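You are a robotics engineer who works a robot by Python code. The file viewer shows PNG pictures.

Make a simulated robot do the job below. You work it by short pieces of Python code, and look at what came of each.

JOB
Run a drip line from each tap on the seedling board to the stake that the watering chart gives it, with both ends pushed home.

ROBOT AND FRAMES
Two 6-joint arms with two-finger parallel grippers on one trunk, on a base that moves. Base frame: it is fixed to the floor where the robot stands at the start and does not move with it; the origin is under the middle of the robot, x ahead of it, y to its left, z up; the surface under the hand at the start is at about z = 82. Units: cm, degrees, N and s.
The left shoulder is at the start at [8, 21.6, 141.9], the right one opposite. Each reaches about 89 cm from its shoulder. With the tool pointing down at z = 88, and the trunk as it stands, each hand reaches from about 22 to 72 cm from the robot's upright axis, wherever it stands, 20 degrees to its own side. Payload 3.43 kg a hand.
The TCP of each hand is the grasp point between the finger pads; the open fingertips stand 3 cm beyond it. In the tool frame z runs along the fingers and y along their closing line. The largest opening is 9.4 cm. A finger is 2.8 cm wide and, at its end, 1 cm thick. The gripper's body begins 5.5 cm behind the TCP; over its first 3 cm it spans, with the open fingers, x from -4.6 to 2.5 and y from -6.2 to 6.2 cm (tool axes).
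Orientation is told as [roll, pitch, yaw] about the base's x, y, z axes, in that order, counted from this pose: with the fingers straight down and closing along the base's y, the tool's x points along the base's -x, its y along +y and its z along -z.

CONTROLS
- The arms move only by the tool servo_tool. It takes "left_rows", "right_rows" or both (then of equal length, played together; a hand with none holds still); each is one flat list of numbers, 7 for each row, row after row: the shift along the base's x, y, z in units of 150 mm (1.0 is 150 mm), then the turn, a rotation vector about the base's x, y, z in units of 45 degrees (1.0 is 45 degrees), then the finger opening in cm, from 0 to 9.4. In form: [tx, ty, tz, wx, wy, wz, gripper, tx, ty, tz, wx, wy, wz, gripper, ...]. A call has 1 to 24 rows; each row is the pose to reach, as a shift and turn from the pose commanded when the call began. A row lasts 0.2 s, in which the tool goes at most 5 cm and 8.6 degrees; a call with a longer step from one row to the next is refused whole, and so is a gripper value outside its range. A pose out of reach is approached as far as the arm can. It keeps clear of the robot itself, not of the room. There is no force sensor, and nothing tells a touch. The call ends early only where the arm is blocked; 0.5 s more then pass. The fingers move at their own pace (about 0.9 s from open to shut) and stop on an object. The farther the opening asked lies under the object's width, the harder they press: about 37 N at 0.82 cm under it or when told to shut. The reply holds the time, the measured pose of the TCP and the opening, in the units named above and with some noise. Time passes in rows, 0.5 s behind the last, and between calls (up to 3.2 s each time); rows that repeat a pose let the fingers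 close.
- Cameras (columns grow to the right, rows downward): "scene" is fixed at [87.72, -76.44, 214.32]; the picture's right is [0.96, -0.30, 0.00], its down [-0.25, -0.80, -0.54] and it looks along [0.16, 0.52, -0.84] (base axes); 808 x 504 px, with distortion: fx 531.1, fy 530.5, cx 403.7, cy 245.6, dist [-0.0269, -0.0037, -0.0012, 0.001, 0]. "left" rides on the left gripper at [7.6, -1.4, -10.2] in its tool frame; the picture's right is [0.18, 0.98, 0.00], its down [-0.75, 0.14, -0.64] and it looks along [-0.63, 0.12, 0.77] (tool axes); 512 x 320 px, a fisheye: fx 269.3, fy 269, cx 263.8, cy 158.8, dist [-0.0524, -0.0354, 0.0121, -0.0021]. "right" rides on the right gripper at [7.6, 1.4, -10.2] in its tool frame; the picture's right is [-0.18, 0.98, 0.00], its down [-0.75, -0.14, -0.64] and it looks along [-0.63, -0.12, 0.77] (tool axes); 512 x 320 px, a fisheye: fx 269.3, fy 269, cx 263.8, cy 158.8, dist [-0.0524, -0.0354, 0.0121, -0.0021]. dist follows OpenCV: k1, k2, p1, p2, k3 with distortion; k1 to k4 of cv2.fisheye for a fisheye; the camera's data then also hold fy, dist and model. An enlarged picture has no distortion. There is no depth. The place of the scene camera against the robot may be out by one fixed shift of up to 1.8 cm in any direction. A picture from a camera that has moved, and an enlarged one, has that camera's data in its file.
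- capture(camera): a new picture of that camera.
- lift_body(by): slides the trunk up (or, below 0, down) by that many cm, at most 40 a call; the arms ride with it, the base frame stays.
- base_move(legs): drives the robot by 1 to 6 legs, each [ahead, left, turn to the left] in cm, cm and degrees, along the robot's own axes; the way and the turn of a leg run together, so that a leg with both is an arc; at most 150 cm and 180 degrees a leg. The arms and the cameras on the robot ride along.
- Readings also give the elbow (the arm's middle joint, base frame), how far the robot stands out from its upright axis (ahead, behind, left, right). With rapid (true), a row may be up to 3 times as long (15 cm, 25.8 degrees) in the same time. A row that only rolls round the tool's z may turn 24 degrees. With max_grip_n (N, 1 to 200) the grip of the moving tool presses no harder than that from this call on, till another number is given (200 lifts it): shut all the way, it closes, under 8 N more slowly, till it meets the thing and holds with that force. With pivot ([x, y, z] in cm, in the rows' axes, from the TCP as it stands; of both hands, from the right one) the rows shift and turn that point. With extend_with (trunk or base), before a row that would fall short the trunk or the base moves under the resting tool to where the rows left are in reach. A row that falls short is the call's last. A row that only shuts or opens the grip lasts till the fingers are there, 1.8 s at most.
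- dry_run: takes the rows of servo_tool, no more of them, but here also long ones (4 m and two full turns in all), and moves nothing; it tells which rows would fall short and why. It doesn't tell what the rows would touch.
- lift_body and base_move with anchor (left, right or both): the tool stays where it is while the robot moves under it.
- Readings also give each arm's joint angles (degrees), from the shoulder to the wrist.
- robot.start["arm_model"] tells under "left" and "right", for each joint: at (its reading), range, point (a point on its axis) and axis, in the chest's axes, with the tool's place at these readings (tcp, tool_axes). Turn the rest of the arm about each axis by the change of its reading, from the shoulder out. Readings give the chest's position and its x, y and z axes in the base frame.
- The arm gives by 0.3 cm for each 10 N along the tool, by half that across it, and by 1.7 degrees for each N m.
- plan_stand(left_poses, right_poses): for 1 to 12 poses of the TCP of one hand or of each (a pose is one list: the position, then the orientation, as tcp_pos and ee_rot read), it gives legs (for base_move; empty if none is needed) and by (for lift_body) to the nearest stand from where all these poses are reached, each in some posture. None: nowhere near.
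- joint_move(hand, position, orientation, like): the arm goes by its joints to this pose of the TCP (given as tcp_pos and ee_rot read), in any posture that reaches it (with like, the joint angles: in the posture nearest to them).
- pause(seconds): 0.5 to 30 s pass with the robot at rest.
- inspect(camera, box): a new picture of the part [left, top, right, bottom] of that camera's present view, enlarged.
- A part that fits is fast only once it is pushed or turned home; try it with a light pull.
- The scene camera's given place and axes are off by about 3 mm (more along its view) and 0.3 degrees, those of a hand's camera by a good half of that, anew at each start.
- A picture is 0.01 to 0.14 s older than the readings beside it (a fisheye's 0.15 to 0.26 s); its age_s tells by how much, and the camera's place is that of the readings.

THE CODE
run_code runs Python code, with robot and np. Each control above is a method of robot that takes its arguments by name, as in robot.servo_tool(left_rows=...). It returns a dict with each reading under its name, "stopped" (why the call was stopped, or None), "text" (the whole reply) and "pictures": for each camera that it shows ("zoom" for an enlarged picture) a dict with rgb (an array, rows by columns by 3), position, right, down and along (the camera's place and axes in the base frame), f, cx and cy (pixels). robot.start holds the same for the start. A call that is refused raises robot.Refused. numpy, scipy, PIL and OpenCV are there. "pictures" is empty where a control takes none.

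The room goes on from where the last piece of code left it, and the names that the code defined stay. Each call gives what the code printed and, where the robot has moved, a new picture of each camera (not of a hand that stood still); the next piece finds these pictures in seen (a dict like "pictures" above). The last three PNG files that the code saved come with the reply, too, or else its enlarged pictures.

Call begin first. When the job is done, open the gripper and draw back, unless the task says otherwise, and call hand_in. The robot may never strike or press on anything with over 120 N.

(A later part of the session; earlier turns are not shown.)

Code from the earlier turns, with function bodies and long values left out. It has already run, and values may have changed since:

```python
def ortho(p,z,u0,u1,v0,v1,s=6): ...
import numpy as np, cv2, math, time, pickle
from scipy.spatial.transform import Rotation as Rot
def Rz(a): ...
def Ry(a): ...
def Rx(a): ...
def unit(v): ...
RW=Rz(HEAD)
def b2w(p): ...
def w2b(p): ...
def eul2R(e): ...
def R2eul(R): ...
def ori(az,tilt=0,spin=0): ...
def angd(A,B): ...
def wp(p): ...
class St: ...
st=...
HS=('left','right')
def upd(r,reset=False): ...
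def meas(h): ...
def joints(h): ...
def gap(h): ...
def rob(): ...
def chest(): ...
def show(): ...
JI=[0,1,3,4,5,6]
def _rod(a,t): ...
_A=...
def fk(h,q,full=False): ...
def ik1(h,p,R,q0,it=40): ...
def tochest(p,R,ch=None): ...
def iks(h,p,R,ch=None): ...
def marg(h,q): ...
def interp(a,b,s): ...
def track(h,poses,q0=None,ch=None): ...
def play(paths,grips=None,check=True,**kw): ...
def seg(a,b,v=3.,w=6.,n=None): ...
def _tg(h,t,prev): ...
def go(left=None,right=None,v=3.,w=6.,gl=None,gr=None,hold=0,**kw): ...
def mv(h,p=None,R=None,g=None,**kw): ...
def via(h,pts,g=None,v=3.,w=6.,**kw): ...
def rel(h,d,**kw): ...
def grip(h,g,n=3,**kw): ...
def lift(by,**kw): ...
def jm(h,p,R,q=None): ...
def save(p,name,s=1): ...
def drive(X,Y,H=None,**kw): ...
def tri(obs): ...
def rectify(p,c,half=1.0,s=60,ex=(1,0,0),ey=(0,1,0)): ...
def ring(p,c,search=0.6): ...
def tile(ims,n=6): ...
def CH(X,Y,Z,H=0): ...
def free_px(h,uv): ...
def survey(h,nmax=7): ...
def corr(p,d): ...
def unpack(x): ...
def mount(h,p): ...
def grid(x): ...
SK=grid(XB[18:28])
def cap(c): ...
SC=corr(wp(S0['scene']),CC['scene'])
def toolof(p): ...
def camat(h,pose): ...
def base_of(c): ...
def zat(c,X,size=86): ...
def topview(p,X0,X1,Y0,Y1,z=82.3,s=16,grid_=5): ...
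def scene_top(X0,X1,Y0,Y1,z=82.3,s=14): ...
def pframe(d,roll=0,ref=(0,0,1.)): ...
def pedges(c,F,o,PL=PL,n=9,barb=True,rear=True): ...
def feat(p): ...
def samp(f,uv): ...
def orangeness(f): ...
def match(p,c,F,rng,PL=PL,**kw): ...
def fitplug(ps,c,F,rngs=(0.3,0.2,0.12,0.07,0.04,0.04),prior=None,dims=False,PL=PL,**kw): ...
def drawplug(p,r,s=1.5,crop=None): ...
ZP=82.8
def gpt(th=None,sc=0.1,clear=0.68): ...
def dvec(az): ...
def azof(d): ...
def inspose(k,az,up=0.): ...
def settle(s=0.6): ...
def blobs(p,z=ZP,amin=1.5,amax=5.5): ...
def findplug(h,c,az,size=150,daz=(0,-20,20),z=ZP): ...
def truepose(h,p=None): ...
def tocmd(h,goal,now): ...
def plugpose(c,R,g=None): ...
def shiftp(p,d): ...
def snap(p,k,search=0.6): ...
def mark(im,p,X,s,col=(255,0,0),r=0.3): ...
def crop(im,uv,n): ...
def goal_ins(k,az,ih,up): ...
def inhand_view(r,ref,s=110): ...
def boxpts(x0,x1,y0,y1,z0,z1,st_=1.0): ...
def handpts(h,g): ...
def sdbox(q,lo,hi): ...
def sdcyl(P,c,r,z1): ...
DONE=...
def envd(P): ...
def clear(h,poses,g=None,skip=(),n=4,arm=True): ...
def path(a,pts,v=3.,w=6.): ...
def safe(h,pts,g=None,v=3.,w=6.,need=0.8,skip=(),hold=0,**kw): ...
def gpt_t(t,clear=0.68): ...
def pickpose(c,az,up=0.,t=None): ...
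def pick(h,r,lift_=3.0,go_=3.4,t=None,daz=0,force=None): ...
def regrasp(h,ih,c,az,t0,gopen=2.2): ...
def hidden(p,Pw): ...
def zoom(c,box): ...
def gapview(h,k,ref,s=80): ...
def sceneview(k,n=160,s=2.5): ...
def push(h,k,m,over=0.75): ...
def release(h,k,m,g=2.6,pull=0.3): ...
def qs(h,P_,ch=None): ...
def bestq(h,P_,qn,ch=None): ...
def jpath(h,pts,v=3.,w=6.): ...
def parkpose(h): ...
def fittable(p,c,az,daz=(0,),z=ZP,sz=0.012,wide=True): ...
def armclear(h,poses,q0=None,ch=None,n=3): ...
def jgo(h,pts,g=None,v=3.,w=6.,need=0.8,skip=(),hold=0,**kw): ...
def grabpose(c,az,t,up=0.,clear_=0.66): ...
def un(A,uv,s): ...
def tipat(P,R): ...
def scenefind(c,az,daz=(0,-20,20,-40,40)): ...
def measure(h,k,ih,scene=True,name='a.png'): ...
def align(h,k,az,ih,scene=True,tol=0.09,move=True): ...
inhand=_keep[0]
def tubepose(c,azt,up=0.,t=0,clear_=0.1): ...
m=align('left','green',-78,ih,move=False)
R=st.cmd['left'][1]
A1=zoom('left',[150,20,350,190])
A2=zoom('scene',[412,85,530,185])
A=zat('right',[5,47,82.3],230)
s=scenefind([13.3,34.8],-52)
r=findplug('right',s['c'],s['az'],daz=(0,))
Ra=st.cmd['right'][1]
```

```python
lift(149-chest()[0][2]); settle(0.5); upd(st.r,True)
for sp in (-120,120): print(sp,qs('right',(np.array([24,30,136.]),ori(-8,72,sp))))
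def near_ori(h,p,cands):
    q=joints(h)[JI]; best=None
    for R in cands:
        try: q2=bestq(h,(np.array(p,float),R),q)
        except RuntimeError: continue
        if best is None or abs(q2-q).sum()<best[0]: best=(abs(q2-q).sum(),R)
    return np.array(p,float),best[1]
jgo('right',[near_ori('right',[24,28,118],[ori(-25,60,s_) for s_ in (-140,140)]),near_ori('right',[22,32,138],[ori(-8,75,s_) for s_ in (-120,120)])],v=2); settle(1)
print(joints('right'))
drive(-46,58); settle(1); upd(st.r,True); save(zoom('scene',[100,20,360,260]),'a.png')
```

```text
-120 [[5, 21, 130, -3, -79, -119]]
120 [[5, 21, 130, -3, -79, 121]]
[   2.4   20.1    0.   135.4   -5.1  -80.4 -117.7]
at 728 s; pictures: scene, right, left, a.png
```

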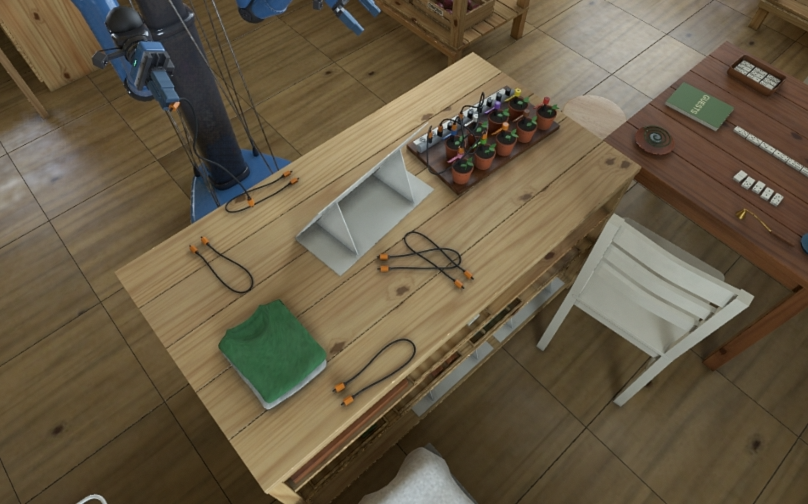

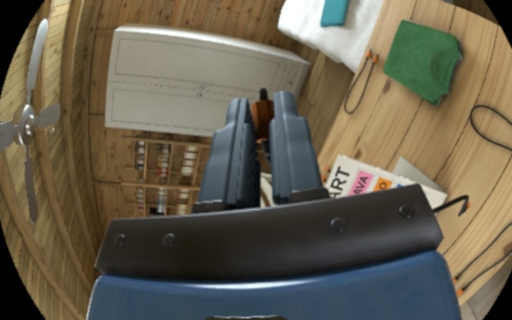

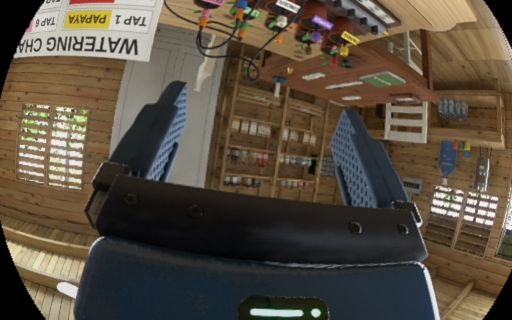

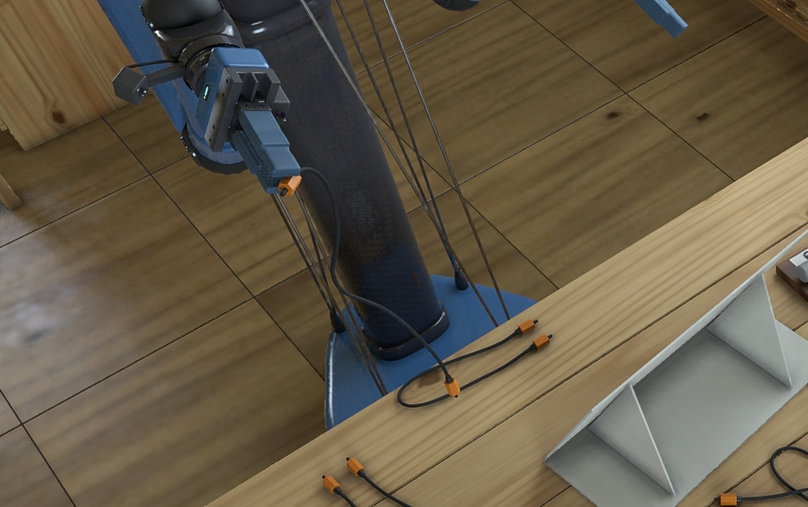

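```python
drive(-46,118); drive(-46,118,-20); drive(-36.5,118); settle(2); upd(st.r,True)
jgo('right',[([15,92,138],ori(-5,75,-120)),([11,116,136],ori(20,75,-120))],v=2.5); settle(3)
def hanging(h,z0=90):
    tp=meas(h)[0]; z=zat('scene',[tp[0],tp[1]+3,z0+5],150); save(z,'a.png'); 
    B=blobs(z,z0,1.0,6); B=[b for b in B if np.hypot(*(b-tp)[:2])<14]; print('hand',tp,'free plug if at z',z0,B); return B
hanging('right',91); print(joints('right'))
```

```text
hand [ 11.3  116.17 135.89] free plug if at z 91 [array([  3.47, 123.54,  91.  ])]
[ -46.5   16.6    0.   135.2   -6.1  -77.1 -116.9]
at 750 s; pictures: scene, right, left, a.png
```

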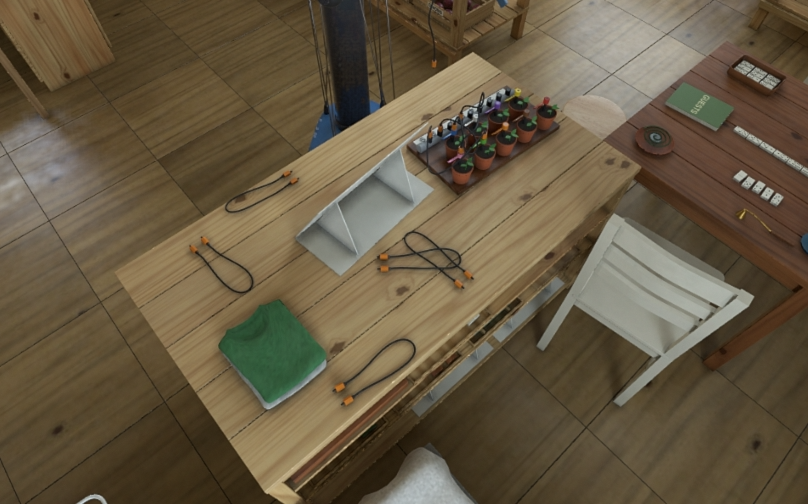

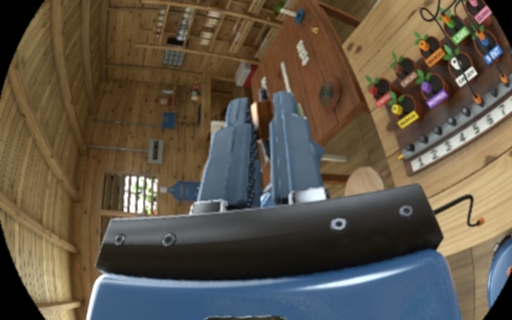

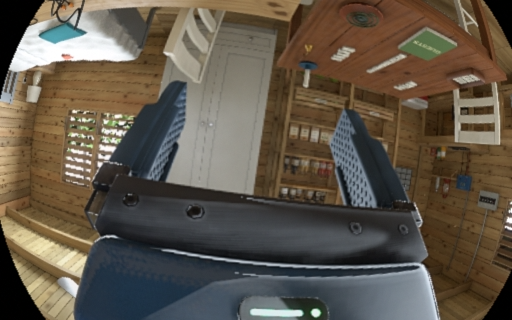

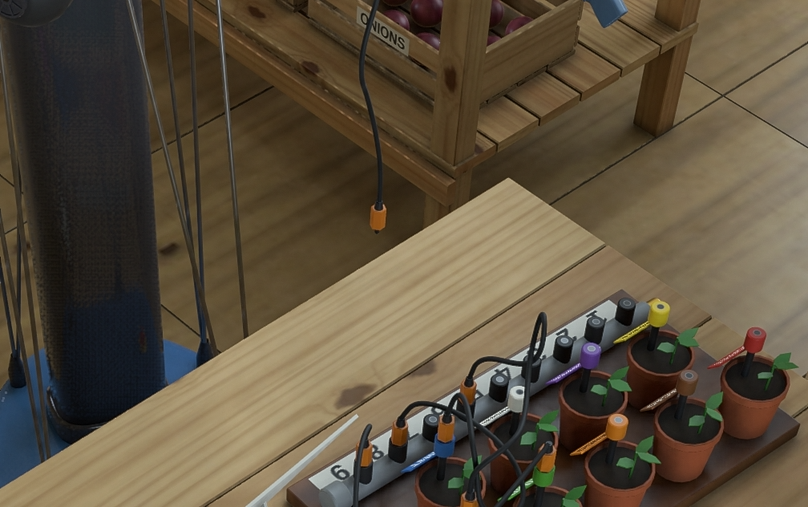

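```python
p=cap('right'); X,res_=tri([(p,(481,221)),(SC,(434,63))]); print(X,res_)
def lay(h,free,Xl,Y0,sg,endpose,oris,L=None):
    """free: hanging plug; touches down at (Xl,Y0); the line is laid toward sg*Y"""
    tp=st.cmd[h][0]; drop=free[2]-84.2; p0=tp+[Xl-free[0],Y0-free[1],-drop]; H=p0[2]-84.5; pts=[(p0+[0,0,2],st.cmd[h][1]),(p0,st.cmd[h][1])]
    D=endpose[0][1]-p0[1]
    for a,R in zip((14,32,55,75),oris):
        s=math.sin(math.radians(a)); pts.append((np.array([p0[0]+(endpose[0][0]-p0[0])*s,p0[1]+D*s,85.5+(H-1)*math.cos(math.radians(a))-(2 if a<40 else 0)]),R))
    return pts+[endpose]
pts=lay('right',X,11,124,-1,pickpose([11,76,ZP],-80,0.25),[ori(10,72,-122),ori(-10,65,-130),ori(-40,55,-155),ori(-68,48,-172)])
for P_ in pts: print(P_[0],qs('right',P_))
```

```text
[  5.07 121.76  93.43] [0.16, 0.16]
[ 16.93 118.24 128.77] [[-45, 15, 119, -6, -59, -116]]
[ 16.93 118.24 126.77] [[-45, 13, 117, -6, -56, -115]]
[ 15.43 108.43 123.55] [[-37, 5, 123, -8, -57, -116]]
[ 13.63  96.75 118.5 ] [[-29, 0, 124, -19, -61, -112]]
[ 11.83  85.02 109.17] [[-21, 1, 110, -35, -69, -114]]
[10.92 79.07 96.18] [[-18, 10, 80, -45, -72, -99]]
[10.7  77.69 85.48] [[-16, 23, 42, -50, -63, -81]]
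at 750 s; pictures: none, as the robot has not moved
```

```python
jgo('right',pts,v=1.8,need=0.1,hold=1)
grip('right',3.2,n=1); settle(0.5); rel('right',[0,0,6])
jgo('right',[([8,84,104],ori(-20,45,-60)),parkpose('right')]); settle(0.5)
save(scene_top(-3,28,55,135,s=11),'a.png')
```

```text
at 770 s; pictures: scene, right, a.png
```

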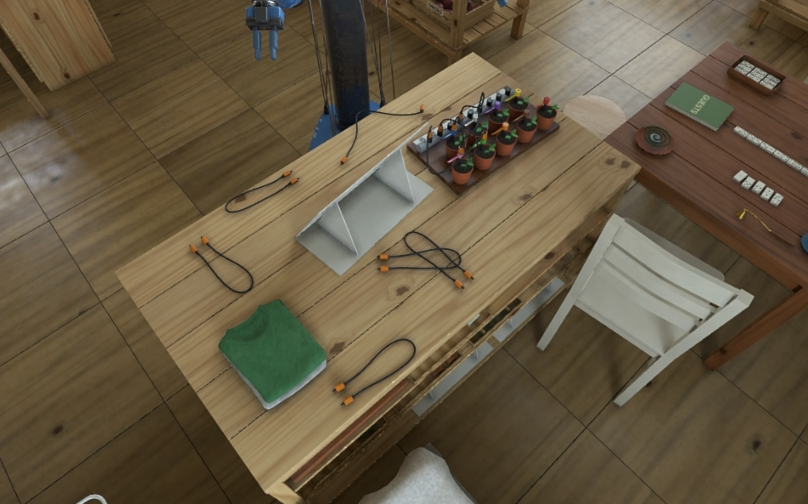

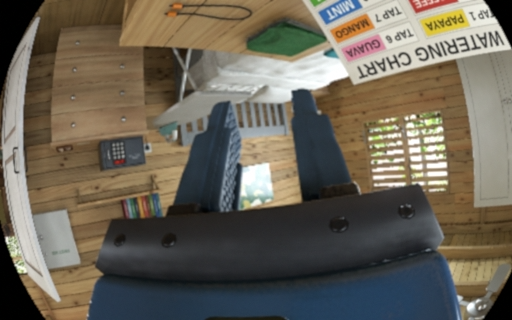

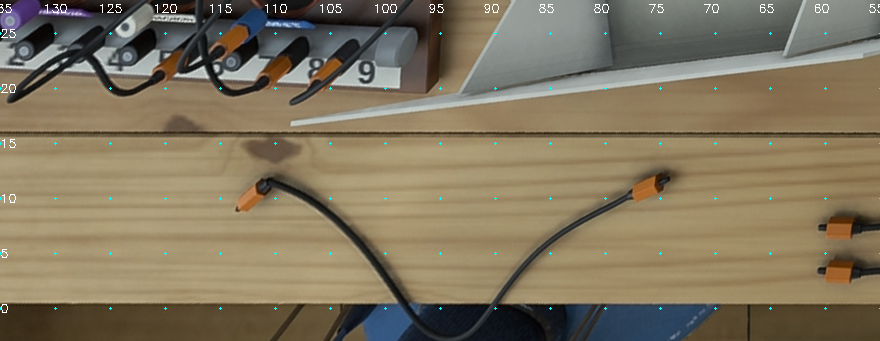

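```python
lift(138-chest()[0][2]); settle(1); upd(st.r,True)
s=scenefind([10.3,112.2],135); print([qs('right',pickpose(s['c'],a)) for a in (105,112,120)])
jgo('right',[([6,92,104],ori(0,40)),([8,106,96],ori(85,35,150)),pickpose(s['c'],108,3.0)],g=3.6,hold=2); settle()
r=findplug('right',s['c'],s['az'],daz=(0,)); r['c'][2]=ZP; save(drawplug(r['p'],r,1),'a.png')
```

```text
scene plug [ 10.76 111.53  82.8 ] 131.2 dz -0.0 q 0.69
[[[-21, 28, 54, 43, -94, 74]], [[-22, 33, 46, 42, -96, 67]], [[-22, 39, 34, 39, -97, 59]]]
plug [ 10.79 111.49  82.8 ] az 131.4 dz 0.03 q 0.49
at 780 s; pictures: scene, right, left, a.png
```

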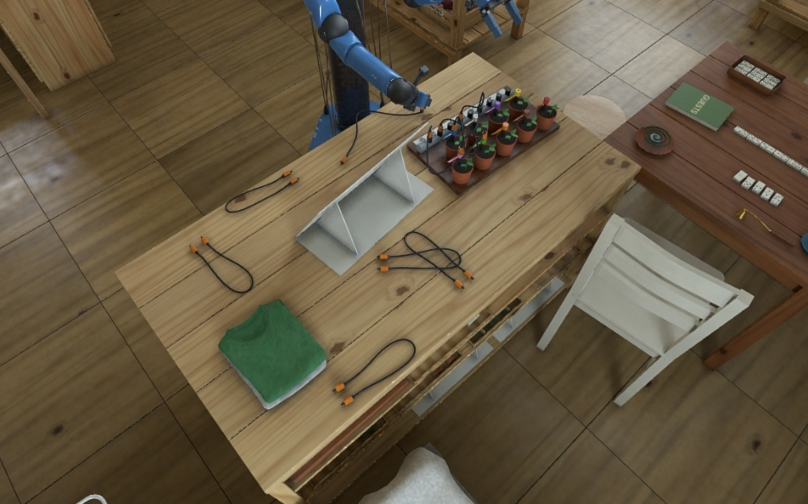

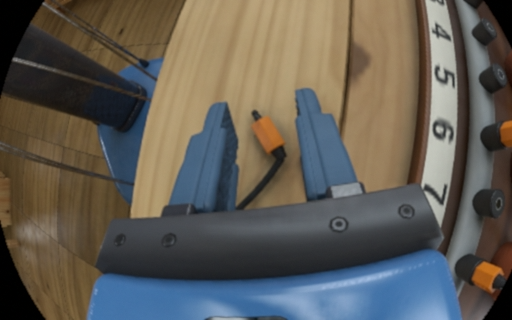

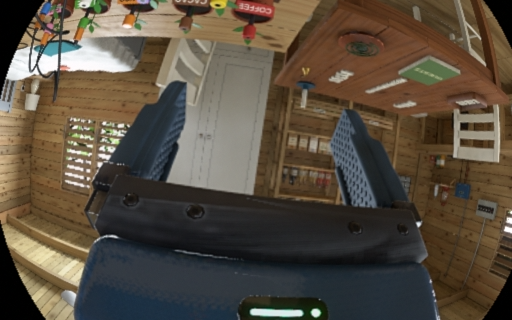

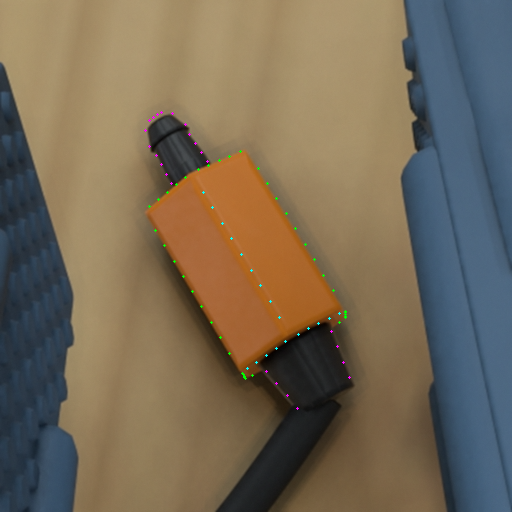

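```python
jgo('left',[([16,154,110],ori(25,52))])
ih=pick('right',r,daz=-12,go_=3.2)
Ra=st.cmd['right'][1]; Rb=ori(15,45); print(qs('right',inspose('t3',15)))
jgo('right',[plugpose([12,116,89],Ra),plugpose([17,124,94],Rb),inspose('t3',15,3.0)],v=2,w=5); settle(1)
ih=inhand('right',prev=ih); m=align('right','t3',15,ih)
save(zoom('scene',[320,50,560,200]),'b.png')
```

```text
up 0.9 plug [ 10.74 111.56  82.79] 131.3 q 0.56 in tool [-1.14 -0.01  3.66] z cam/reading 86.19 86.14
up 0.0 plug [ 10.83 111.38  82.79] 131.3 q 0.47 in tool [-0.5   0.12  2.87] z cam/reading 85.18 85.19
in hand [-0.44  0.03  2.96] theta 44.1 side 2.1 q 0.56 gap 1.47
[[-51, 34, 55, -15, -46, 22]]
in hand [-0.47  0.05  3.03] theta 44.4 side 1.7 q 0.54 gap 1.47
tip [0.05 0.06 0.43] lean [-0.2 -0.1] q 0.48 ring 0.86 | scene [-0.02 -0.01 -0.  ] q 0.38 -> e [0.03 0.05 0.43]
at 799 s; pictures: scene, right, left, a.png, b.png
```

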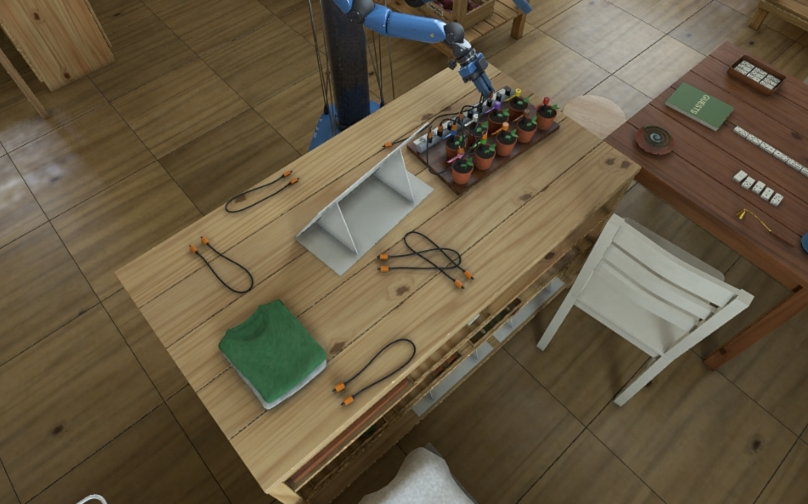

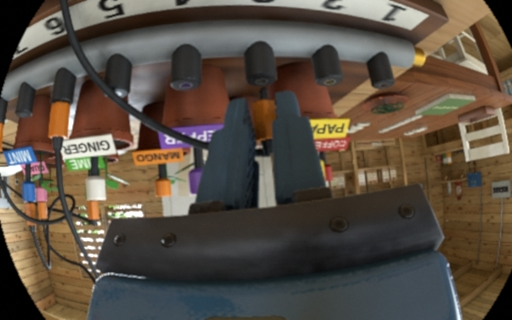

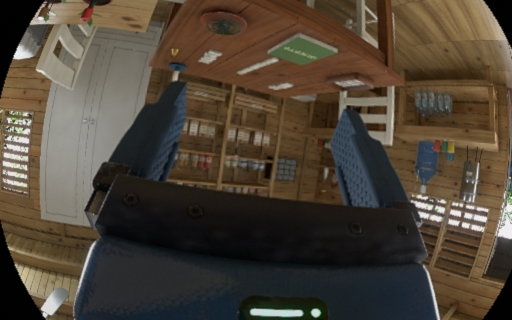

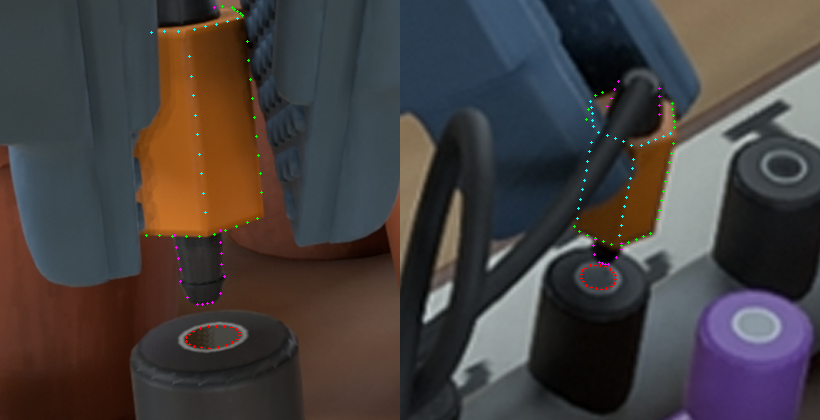

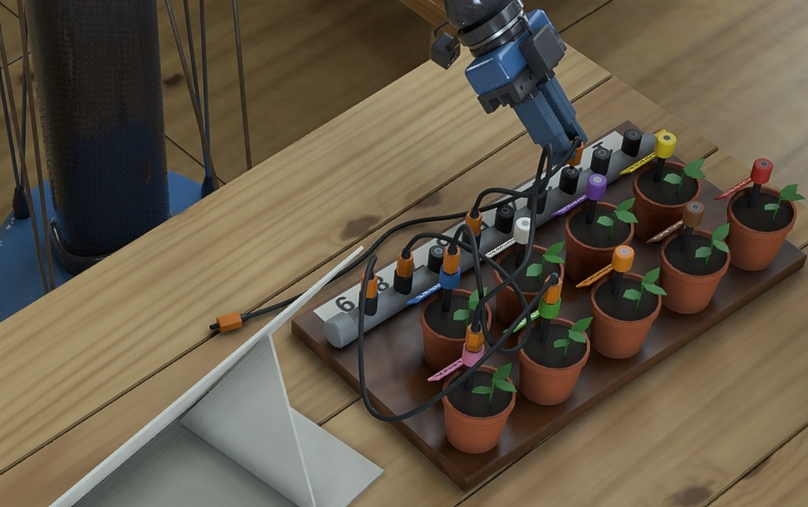

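```python
def finish(h,k,m,g=2.6,back=5):
    if np.hypot(*m['e'][:2])>0.16: raise RuntimeError('not aligned')
    push(h,k,m)
    if m['f']>0.2: raise RuntimeError('not seated')
    seat=m['seat']
    mv(h,seat+[0,0,0.2],v=0.25,hold=2); settle(0.5); a,f=gapview(h,k,m)
    if f>0.25: save(tile(m['ims']+[a],3),'b.png'); raise RuntimeError('came up in the pull')
    mv(h,seat-[0,0,0.05],v=0.3,hold=1); grip(h,g,n=1); settle(0.5); b,f=gapview(h,k,m)
    save(tile([cv2.resize(i,(240,240)) for i in (m['ims'][0],a,b,sceneview(k))],4),'b.png'); DONE.add(k)
    if back: rel(h,-st.cmd[h][1][:,2]*back,v=1.5)
finish('right','t3',m)
rel('right',[-5,-2,5]); jgo('right',[([5,90,108],ori(-10,48)),parkpose('right')]); settle(0.5)
save(scene_top(0,32,78,135,s=14),'a.png')
```

```text
face over socket 0.86 xy [-0.01 -0.08] lag 0.23 gap 1.47
Traceback (most recent call last):
  File "code101", line 12, in <module>
    finish('right','t3',m)
    ~~~~~~^^^^^^^^^^^^^^^^
  File "code101", line 4, in finish
    push(h,k,m)
    ~~~~^^^^^^^
  File "code47", line 12, in push
    if f>0.85: save(tile(ims+[sceneview(k)],2),'b.png'); mv(h,p0); raise RuntimeError('barb did not enter')
                                                                   ^^^^^^^^^^^^^^^^^^^^^^^^^^^^^^^^^^^^^^^^
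RuntimeError: barb did not enter
at 802 s; pictures: scene, b.png
```

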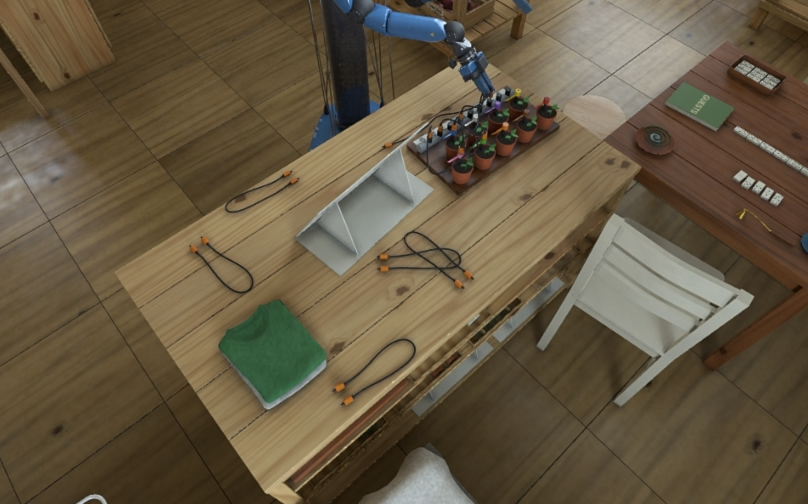

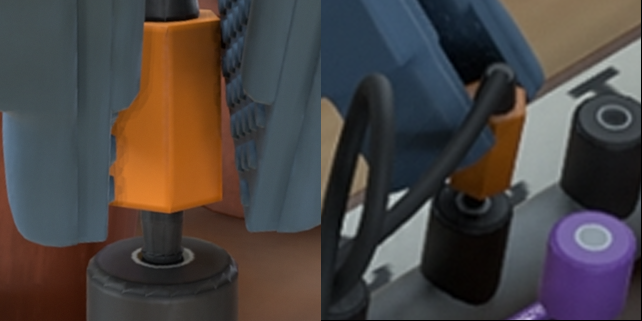

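```python
def gapview(h,k,ref,s=80,usering=False):
    tp,tR=meas(h); p=zat(h,tp+tR@(ref['g']+0.9*ref['Ft'][:,2]),86); sc_=0
    if usering: p,sh,sc_,vi=snap(p,k,0.5)
    tp,tR=toolof(p); c=tp+tR@ref['g']; d=(tR@ref['Ft'])[:,2]
    sd=unit(np.cross(p['position']-c,d)); im=rectify(p,c+d*0.7,2.0,s,sd,d)[0]; f=c+d*1.105-SK[k]
    print('face %.2f lag %.2f gap %.2f'%(f[2],meas(h)[0][2]-st.cmd[h][0][2],gap(h))+(' ring %.2f'%sc_ if usering else ''),end=' | ')
    return im,f[2]
def push(h,k,m,over=0.75):
    e=m['e']; p0=st.cmd[h][0]-[e[0],e[1],0]; seat=p0-[0,0,e[2]+0.96]; m['seat']=seat
    mv(h,p0); mv(h,seat+[0,0,0.3],v=0.25,hold=2); settle(0.5); a,f=gapview(h,k,m,usering=True); ims=[a]
    if f>0.82: save(tile(ims+[sceneview(k)],2),'b.png'); mv(h,p0); raise RuntimeError('barb did not enter')
    mv(h,seat-[0,0,over],v=0.2,hold=2); settle(0.5); a,f=gapview(h,k,m); ims.append(a)
    m['f']=f; m['ims']=ims; save(tile(ims+[sceneview(k)],3),'b.png')
settle(0.5); m=align('right','t3',15,ih,move=False)
finish('right','t3',m)
rel('right',[-5,-2,5]); jgo('right',[([5,90,108],ori(-10,48)),parkpose('right')]); settle(0.5)
save(scene_top(0,32,78,135,s=14),'a.png')
```

```text
tip [0.1  0.18 0.65] lean [-0.1 -0.4] q 0.41 ring 0.85 | scene [-0.1  -0.01  0.02] q 0.43 -> e [0.02 0.17 0.66]
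tip [0.03 0.06 0.38] lean [-0.1 -0.4] q 0.44 ring 0.83 | scene [-0.07 -0.    0.  ] q 0.43 -> e [-0.02  0.06  0.39]
face 0.54 lag 0.41 gap 1.47 ring 0.63 | face 0.03 lag 0.87 gap 1.47 | face -0.12 lag 0.03 gap 1.47 | face -0.22 lag -0.05 gap 2.62 |
at 820 s; pictures: scene, right, b.png, a.png
```

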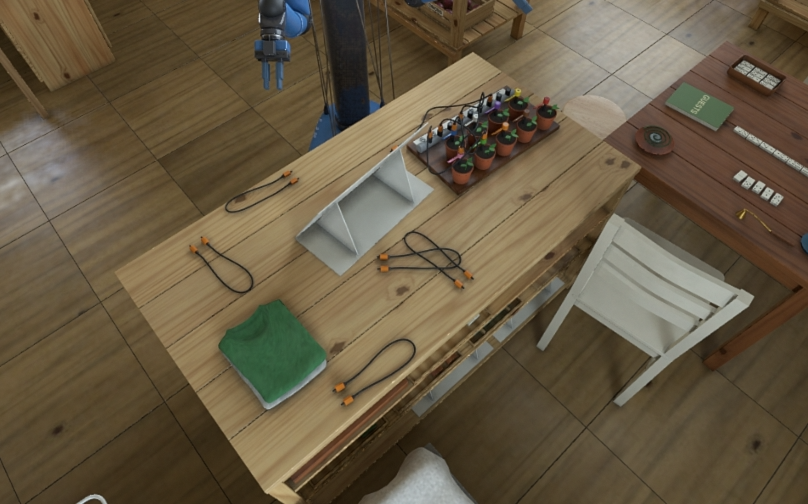

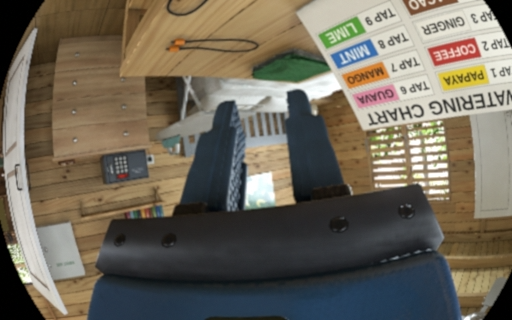

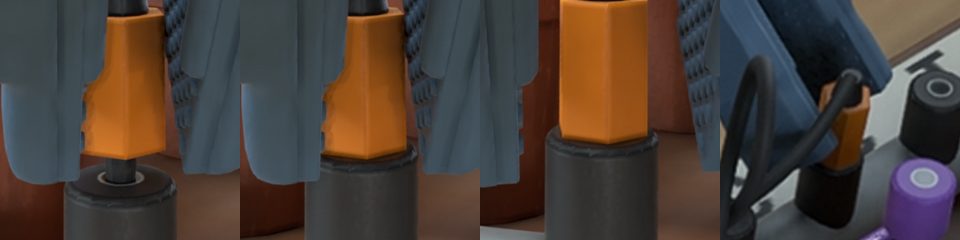

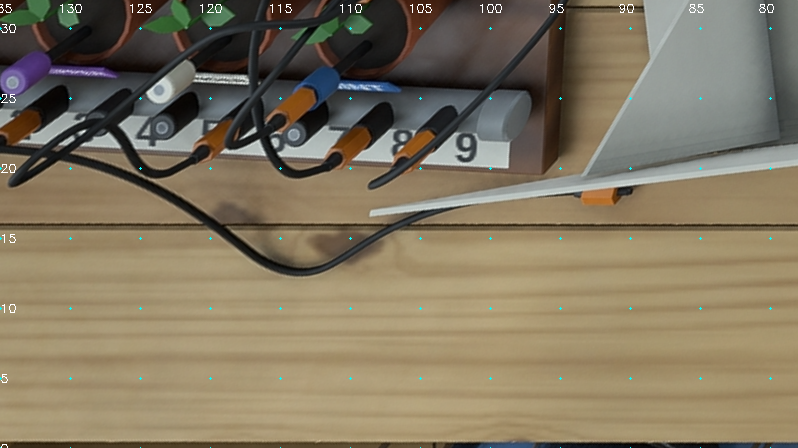

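```python
c=np.array([18.4,92,ZP])
for a in (-88,-78,-70): print(a,clear('left',pickpose(c,a),2.8,n=3),qs('left',pickpose(c,a)))
jgo('left',[([12,128,106],ori(-35,42)),([12,104,98],ori(-72,38,-150)),pickpose(c+[-1,0,0],-76,6),pickpose(c,-76,3.0)],g=3.0,hold=2); settle()
r=findplug('left',c,-88); r['c'][2]=ZP; save(drawplug(r['p'],r,1),'a.png')
```

```text
-88 [('finger', 'board', -0.06, 0), ('finger', 'table', 0.12, 0), ('body', 'pipe', 1.63, 0)] [[-15, 21, 65, 40, -62, 115]]
-78 [('finger', 'board', -0.08, 0), ('finger', 'table', 0.12, 0), ('body', 'pipe', 2.9, 0)] [[-17, 17, 71, 34, -56, 128]]
-70 [('finger', 'table', 0.12, 0), ('finger', 'board', 0.15, 0), ('body', 'board', 3.46, 0)] [[-19, 15, 74, 27, -51, 140]]
plug [31.31 92.42 82.8 ] az -144.6 dz -0.01 q 0.19
at 823 s; pictures: scene, left, a.png
```

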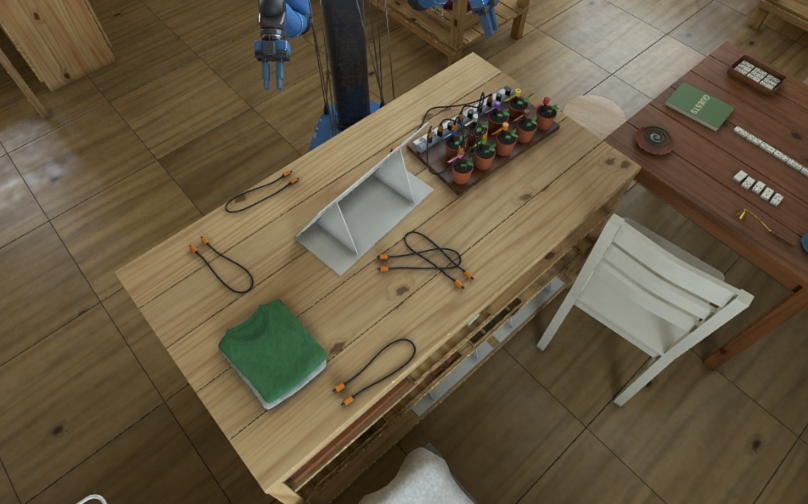

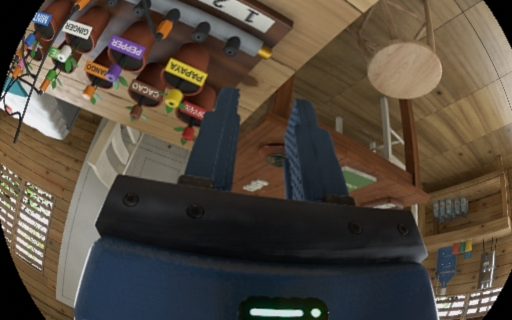

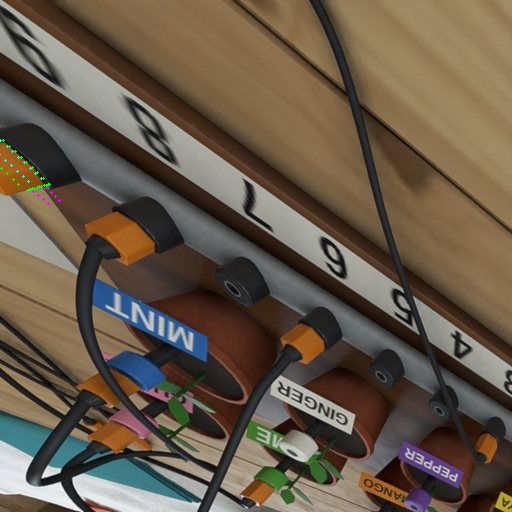

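```python
show(); print(st.r['text']); print(st.cmd['left'][0])
```

```text
t 823.2 robot [-36.38 118.3  -20.3 ] chest [-36.41 118.2  138.13] stopped None
  left [ 14.43 137.49 106.28] z [ 0.45  0.07 -0.89] x [-0.83 -0.33 -0.45] gap 3.01 q [  21.3    0.6    0.   141.4   -3.6 -115.1   16.8] err [-3.56 43.83 18.05] 104.11
  right [ -6.62  66.67 110.12] z [ 0.58 -0.53 -0.62] x [-0.46  0.41 -0.79] gap 2.68 q [ 24.6  -4.    0.  142.    1.9 -86.   -1.7] err [-0.14  0.06 -0.01] 0.1
clock: 823.2
left_tcp_pos: [161.51, 64.85, 106.28]
left_ee_rot: [-6.0, -26.5, -43.9]
left_finger_gap: 3.01
left_joint angles: [21.3, 0.6, 0.0, 141.4, -3.6, -115.1, 16.8]
left_elbow: [146.94, 93.06, 102.28]
right_tcp_pos: [88.35, 54.5, 110.12]
right_ee_rot: [-0.1, -52.0, -107.7]
right_finger_gap: 2.68
right_joint angles: [24.6, -4.0, 0.0, 142.0, 1.9, -86.0, -1.7]
right_elbow: [101.65, 92.69, 101.87]
trunk travel left (down, up): [-71.2, 12.8]
robot x, y, heading: [122.91, 103.06, -85.7]
stands out: [49.7, 39.6, 39.7, 41.6]
chest position: [122.8, 103.04, 138.13]
chest axes: [[0.0754, -0.9972, -0.0002], [0.9972, 0.0754, 0.0], [0.0, -0.0002, 1.0]]
[17.99 93.66 88.23]
at 823 s; pictures: none, as the robot has not moved
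```

```python
for h_ in HS: _A[h_]['rg'][2,1]=142.5; _A[h_]['rg'][4]=[-115.2,115.2]
def play(paths,grips=None,check=True,**kw):
    n=max(len(v) for v in paths.values()); grips=grips or {}
    paths={h:list(v)+[v[-1]]*(n-len(v)) for h,v in paths.items()}
    if check:
        for h in paths:
            t=track(h,paths[h])
            if not t[0]: raise RuntimeError('IK fails for %s at row %d of %d q=%s'%(h,t[1],n,t[2]))
    for i0 in range(0,n,24):
        args={}
        for h,v in paths.items():
            p0,Ra=st.cmd[h]; rows=[]; g=grips.get(h,st.grip[h])
            for p,R in v[i0:i0+24]:
                rows+=list(RW@(p-p0)/15)+list(RW@Rot.from_matrix(R@Ra.T).as_rotvec(degrees=True)/45)+[g]
            args[h+'_rows']=[float(x) for x in rows]
        r=robot.servo_tool(**args,**kw)
        for h,v in paths.items():
            st.cmd[h]=v[i0:i0+24][-1]; st.grip[h]=grips.get(h,st.grip[h])
        upd(r); tail=r['text'].split('chest axes')[-1].split('\n')[1:]
        if tail: print('NOTE',tail)
        if r['stopped']: raise RuntimeError('stopped: '+str(r['stopped']))
        for h in paths:
            if np.linalg.norm(meas(h)[0]-st.cmd[h][0])>1.8 or angd(meas(h)[1],st.cmd[h][1])>5 or any('short' in t for t in tail):
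                st.cmd[h]=meas(h); raise RuntimeError('%s hand did not arrive'%h)
    return r
upd(st.r,True)
mv('left',meas('left')[0]+[3,-1,-2],Ry(-6)@meas('left')[1]); show()
```

```text
t 824.0 robot [-36.38 118.3  -20.3 ] chest [-36.42 118.21 138.14] stopped None
  left [ 17.37 136.53 104.48] z [ 0.54  0.07 -0.84] x [-0.78 -0.32 -0.53] gap 3.01 q [  19.1   -1.7    0.   136.9   -4.9 -102.6   19.1] err [-0.05  0.04  0.2 ] 0.42
  right [ -6.62  66.68 110.14] z [ 0.58 -0.53 -0.62] x [-0.46  0.41 -0.79] gap 2.68 q [ 24.6  -4.    0.  142.    1.9 -86.   -1.7] err [-0.    0.01  0.02] 0.0
at 824 s; pictures: scene, left
```

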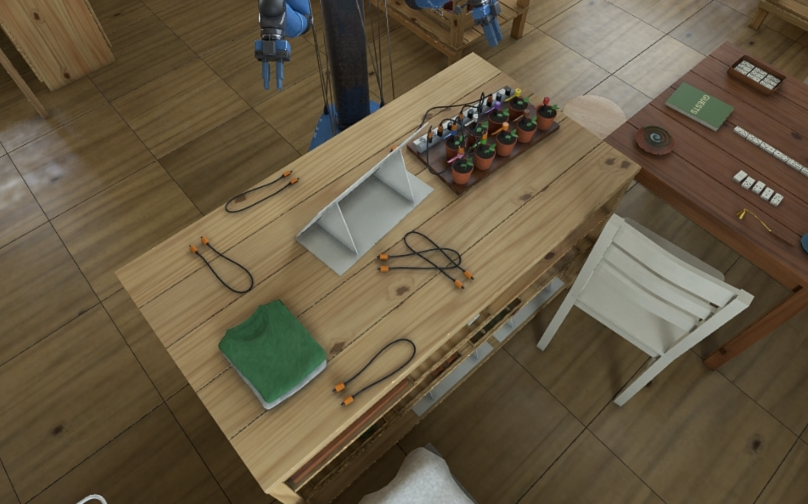

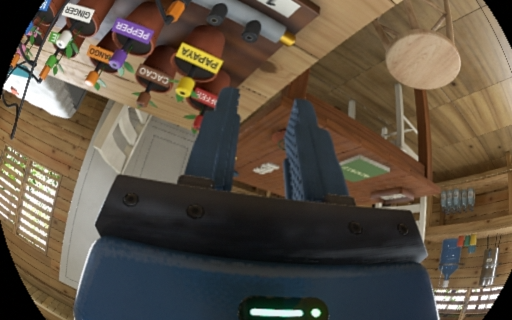

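```python
jgo('left',[([16,122,101],ori(-30,42)),([11,104,97],ori(-68,38,-150)),pickpose(c+[-1,0,0],-72,6),pickpose(c,-72,3.0)],g=3.0,hold=2); settle()
r=findplug('left',c,-88); r['c'][2]=ZP; save(drawplug(r['p'],r,1),'a.png')
for da in (0,8,16,22): print(round(r['az']+da),clear('left',pickpose(r['c'],r['az']+da),2.8,n=3))
```

```text
plug [18.64 91.61 82.79] az -90.7 dz -0.01 q 0.61
-91 [('finger', 'table', 0.12, 0), ('finger', 'board', 0.45, 0), ('body', 'pipe', 1.18, 0)]
-83 [('finger', 'board', 0.08, 0), ('finger', 'table', 0.12, 0), ('body', 'pipe', 2.03, 0)]
-75 [('finger', 'board', -0.08, 0), ('finger', 'table', 0.12, 0), ('body', 'pipe', 3.11, 0)]
-69 [('finger', 'board', -0.03, 0), ('finger', 'table', 0.12, 0), ('finger', 'chart', 3.43, 0)]
at 834 s; pictures: scene, left, a.png
```

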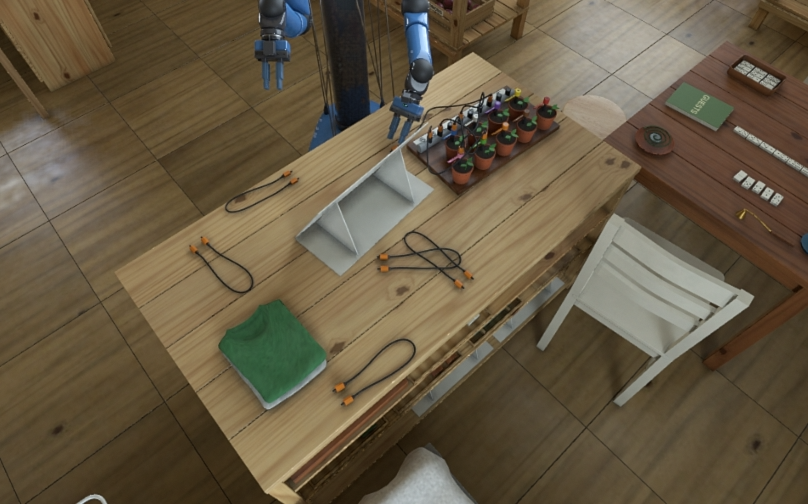

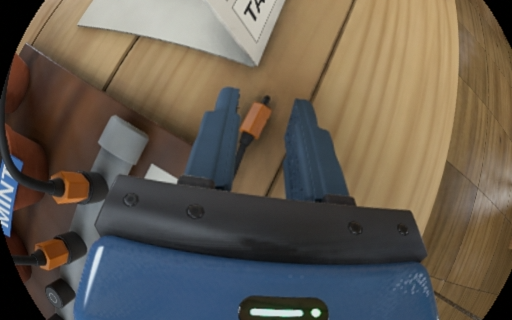

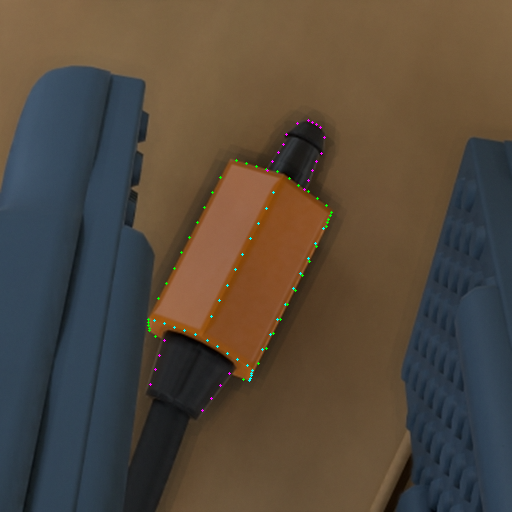

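```python
ih=pick('left',r,daz=2,go_=2.4,lift_=0)
rel('left',[-2,0,3],v=1); lift(8); settle(0.7); upd(st.r,True)
Ra=st.cmd['left'][1]
jgo('left',[plugpose([15,102,103],ori(-45,45)),plugpose([17,116,113],ori(-15,45)),plugpose([24,136,113],ori(-35,45))],v=2,w=5); settle(0.7)
save(zoom('scene',[380,0,600,190]),'a.png')
jgo('left',[plugpose([32,136,106],ori(-75,45)),plugpose([33.5,126,99],ori(-80,45))],v=1.5,w=4); settle(0.7)
ih=inhand('left',prev=ih); save(zoom('scene',[400,50,580,190]),'b.png')
```

```text
up 0.9 plug [18.62 91.63 82.8 ] -91.0 q 0.47 in tool [-1.31 -0.12  3.51] z cam/reading 86.2 86.08
up 0.0 plug [18.67 91.71 82.79] -90.7 q 0.44 in tool [-0.56 -0.06  2.86] z cam/reading 85.21 85.18
in hand [-0.65  0.04  3.01] theta 44.5 side 0.5 q 0.6 gap 1.44
in hand [-0.59 -0.01  2.87] theta 44.8 side 1.0 q 0.41 gap 1.44
at 862 s; pictures: scene, right, left, a.png, b.png
```

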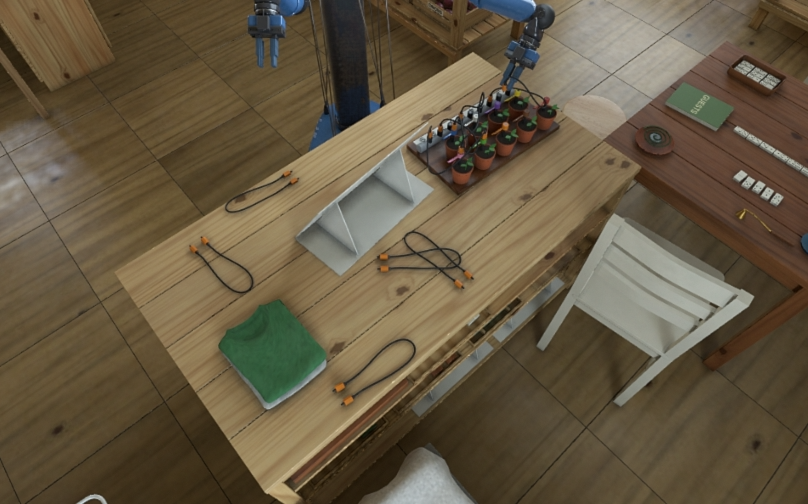

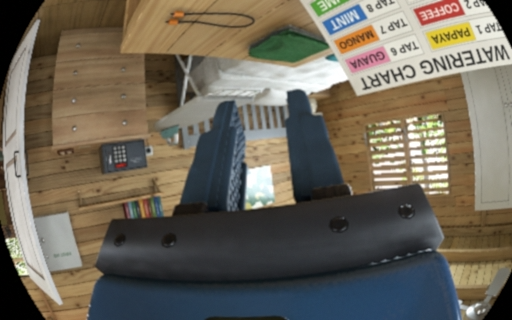

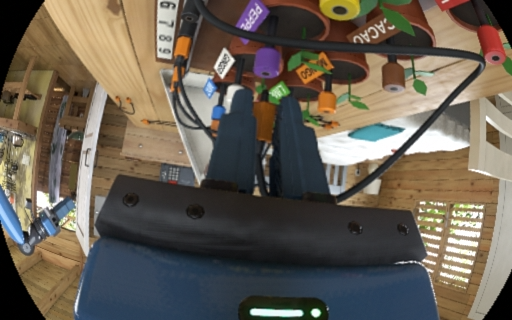

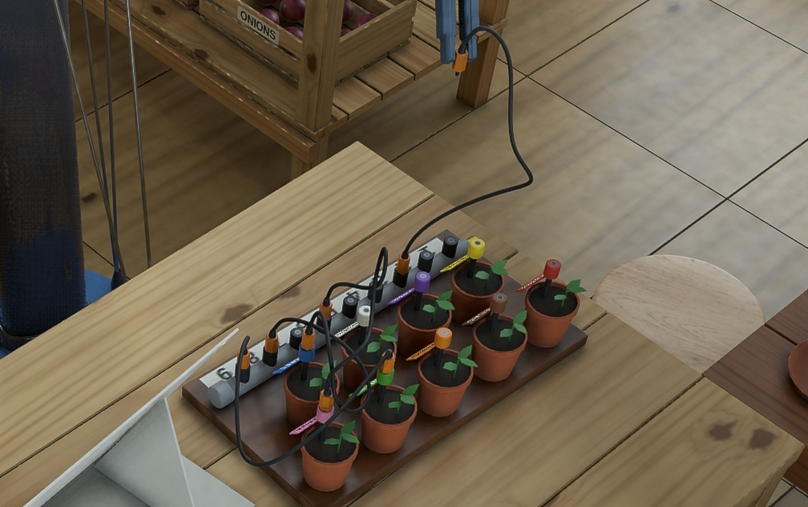

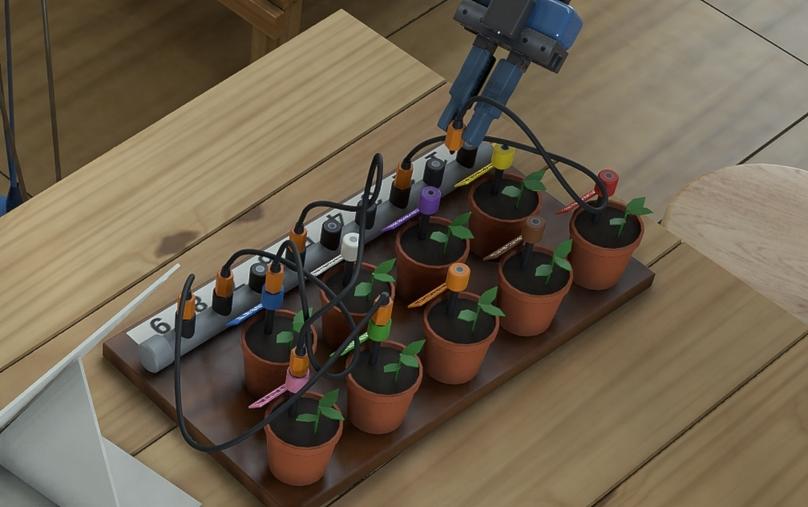

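```python
G=tocmd('left',goal_ins('white',-80,ih,1.5),truepose('left',ih['p']))
safe('left',[(G[0]+[0,5,0.3],G[1]),G],v=1,hold=2,need=0.5); settle(0.7)
m=align('left','white',-80,ih,move=False); save(zoom('scene',[430,75,560,175]),'b.png')
```

```text
tip [0.02 0.05 0.53] lean [0.3 0.2] q 0.38 ring 0.80 | scene [-0.    0.03  0.01] q 0.24 -> e [0.02 0.08 0.54]
at 866 s; pictures: scene, left, a.png, b.png
```

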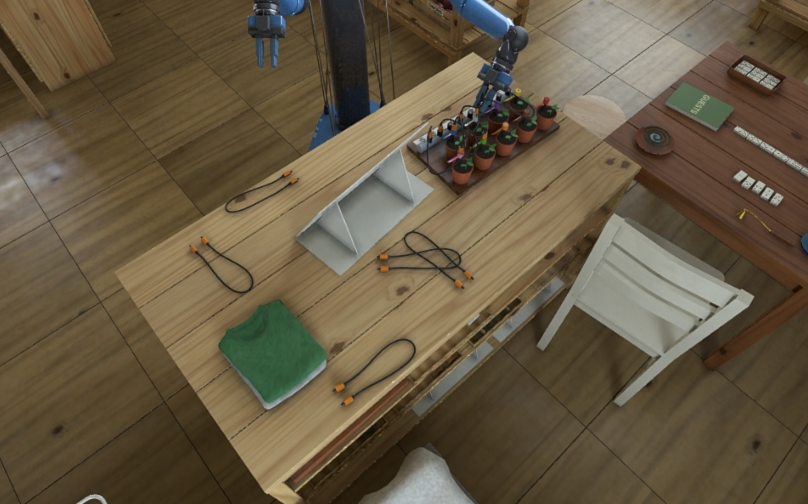

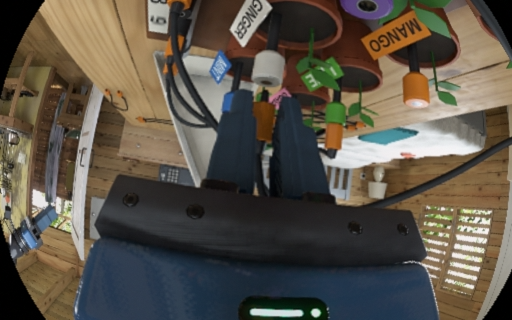

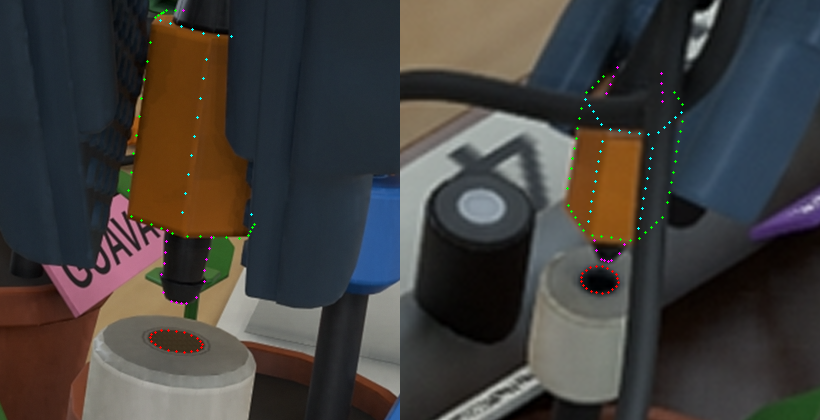

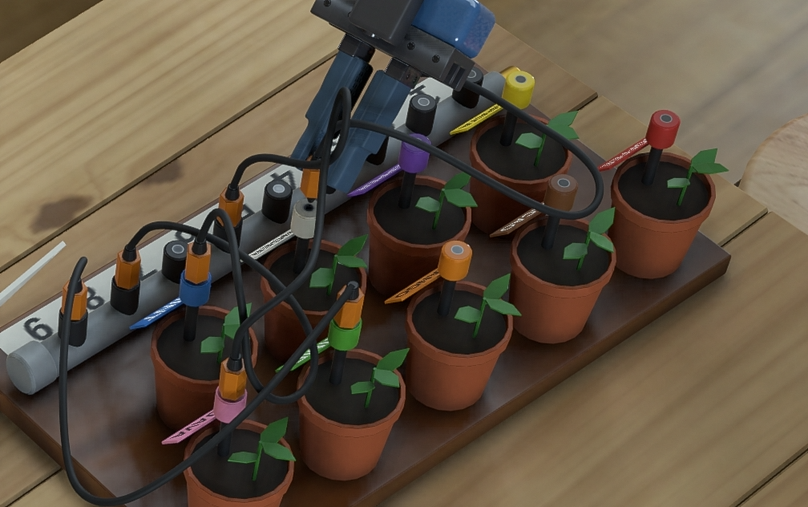

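```python
def finish(h,k,m,g=2.6,back=5):
    if np.hypot(*m['e'][:2])>0.16: raise RuntimeError('not aligned')
    push(h,k,m)
    if m['f']>0.2: raise RuntimeError('not seated')
    seat=m['seat']; up=0.2 if h=='left' else 0.4
    mv(h,seat+[0,0,up],v=0.25,hold=2); settle(0.5); a,f=gapview(h,k,m)
    if f>0.25: save(tile(m['ims']+[a],3),'b.png'); raise RuntimeError('came up in the pull')
    mv(h,seat+[0,0,up-0.27],v=0.3,hold=1); grip(h,g,n=1); settle(0.5); b,f=gapview(h,k,m)
    save(tile([cv2.resize(i,(240,240)) for i in (m['ims'][0],a,b,sceneview(k))],4),'b.png'); DONE.add(k)
    if back: rel(h,-st.cmd[h][1][:,2]*back,v=1.5)
finish('left','white',m)
rel('left',[-3,2,3],v=1); rel('left',[-3,6,6],v=1.5); jgo('left',[([22,138,112],ori(-25,50)),parkpose('left')]); settle(0.5)
save(zoom('scene',[425,70,565,180]),'a.png')
```

```text
face 0.60 lag 0.25 gap 1.44 ring 0.64 | face -0.09 lag 0.79 gap 1.44 | face -0.05 lag -0.12 gap 1.44 | face -0.07 lag 0.06 gap 2.62 |
at 883 s; pictures: scene, left, b.png, a.png
```

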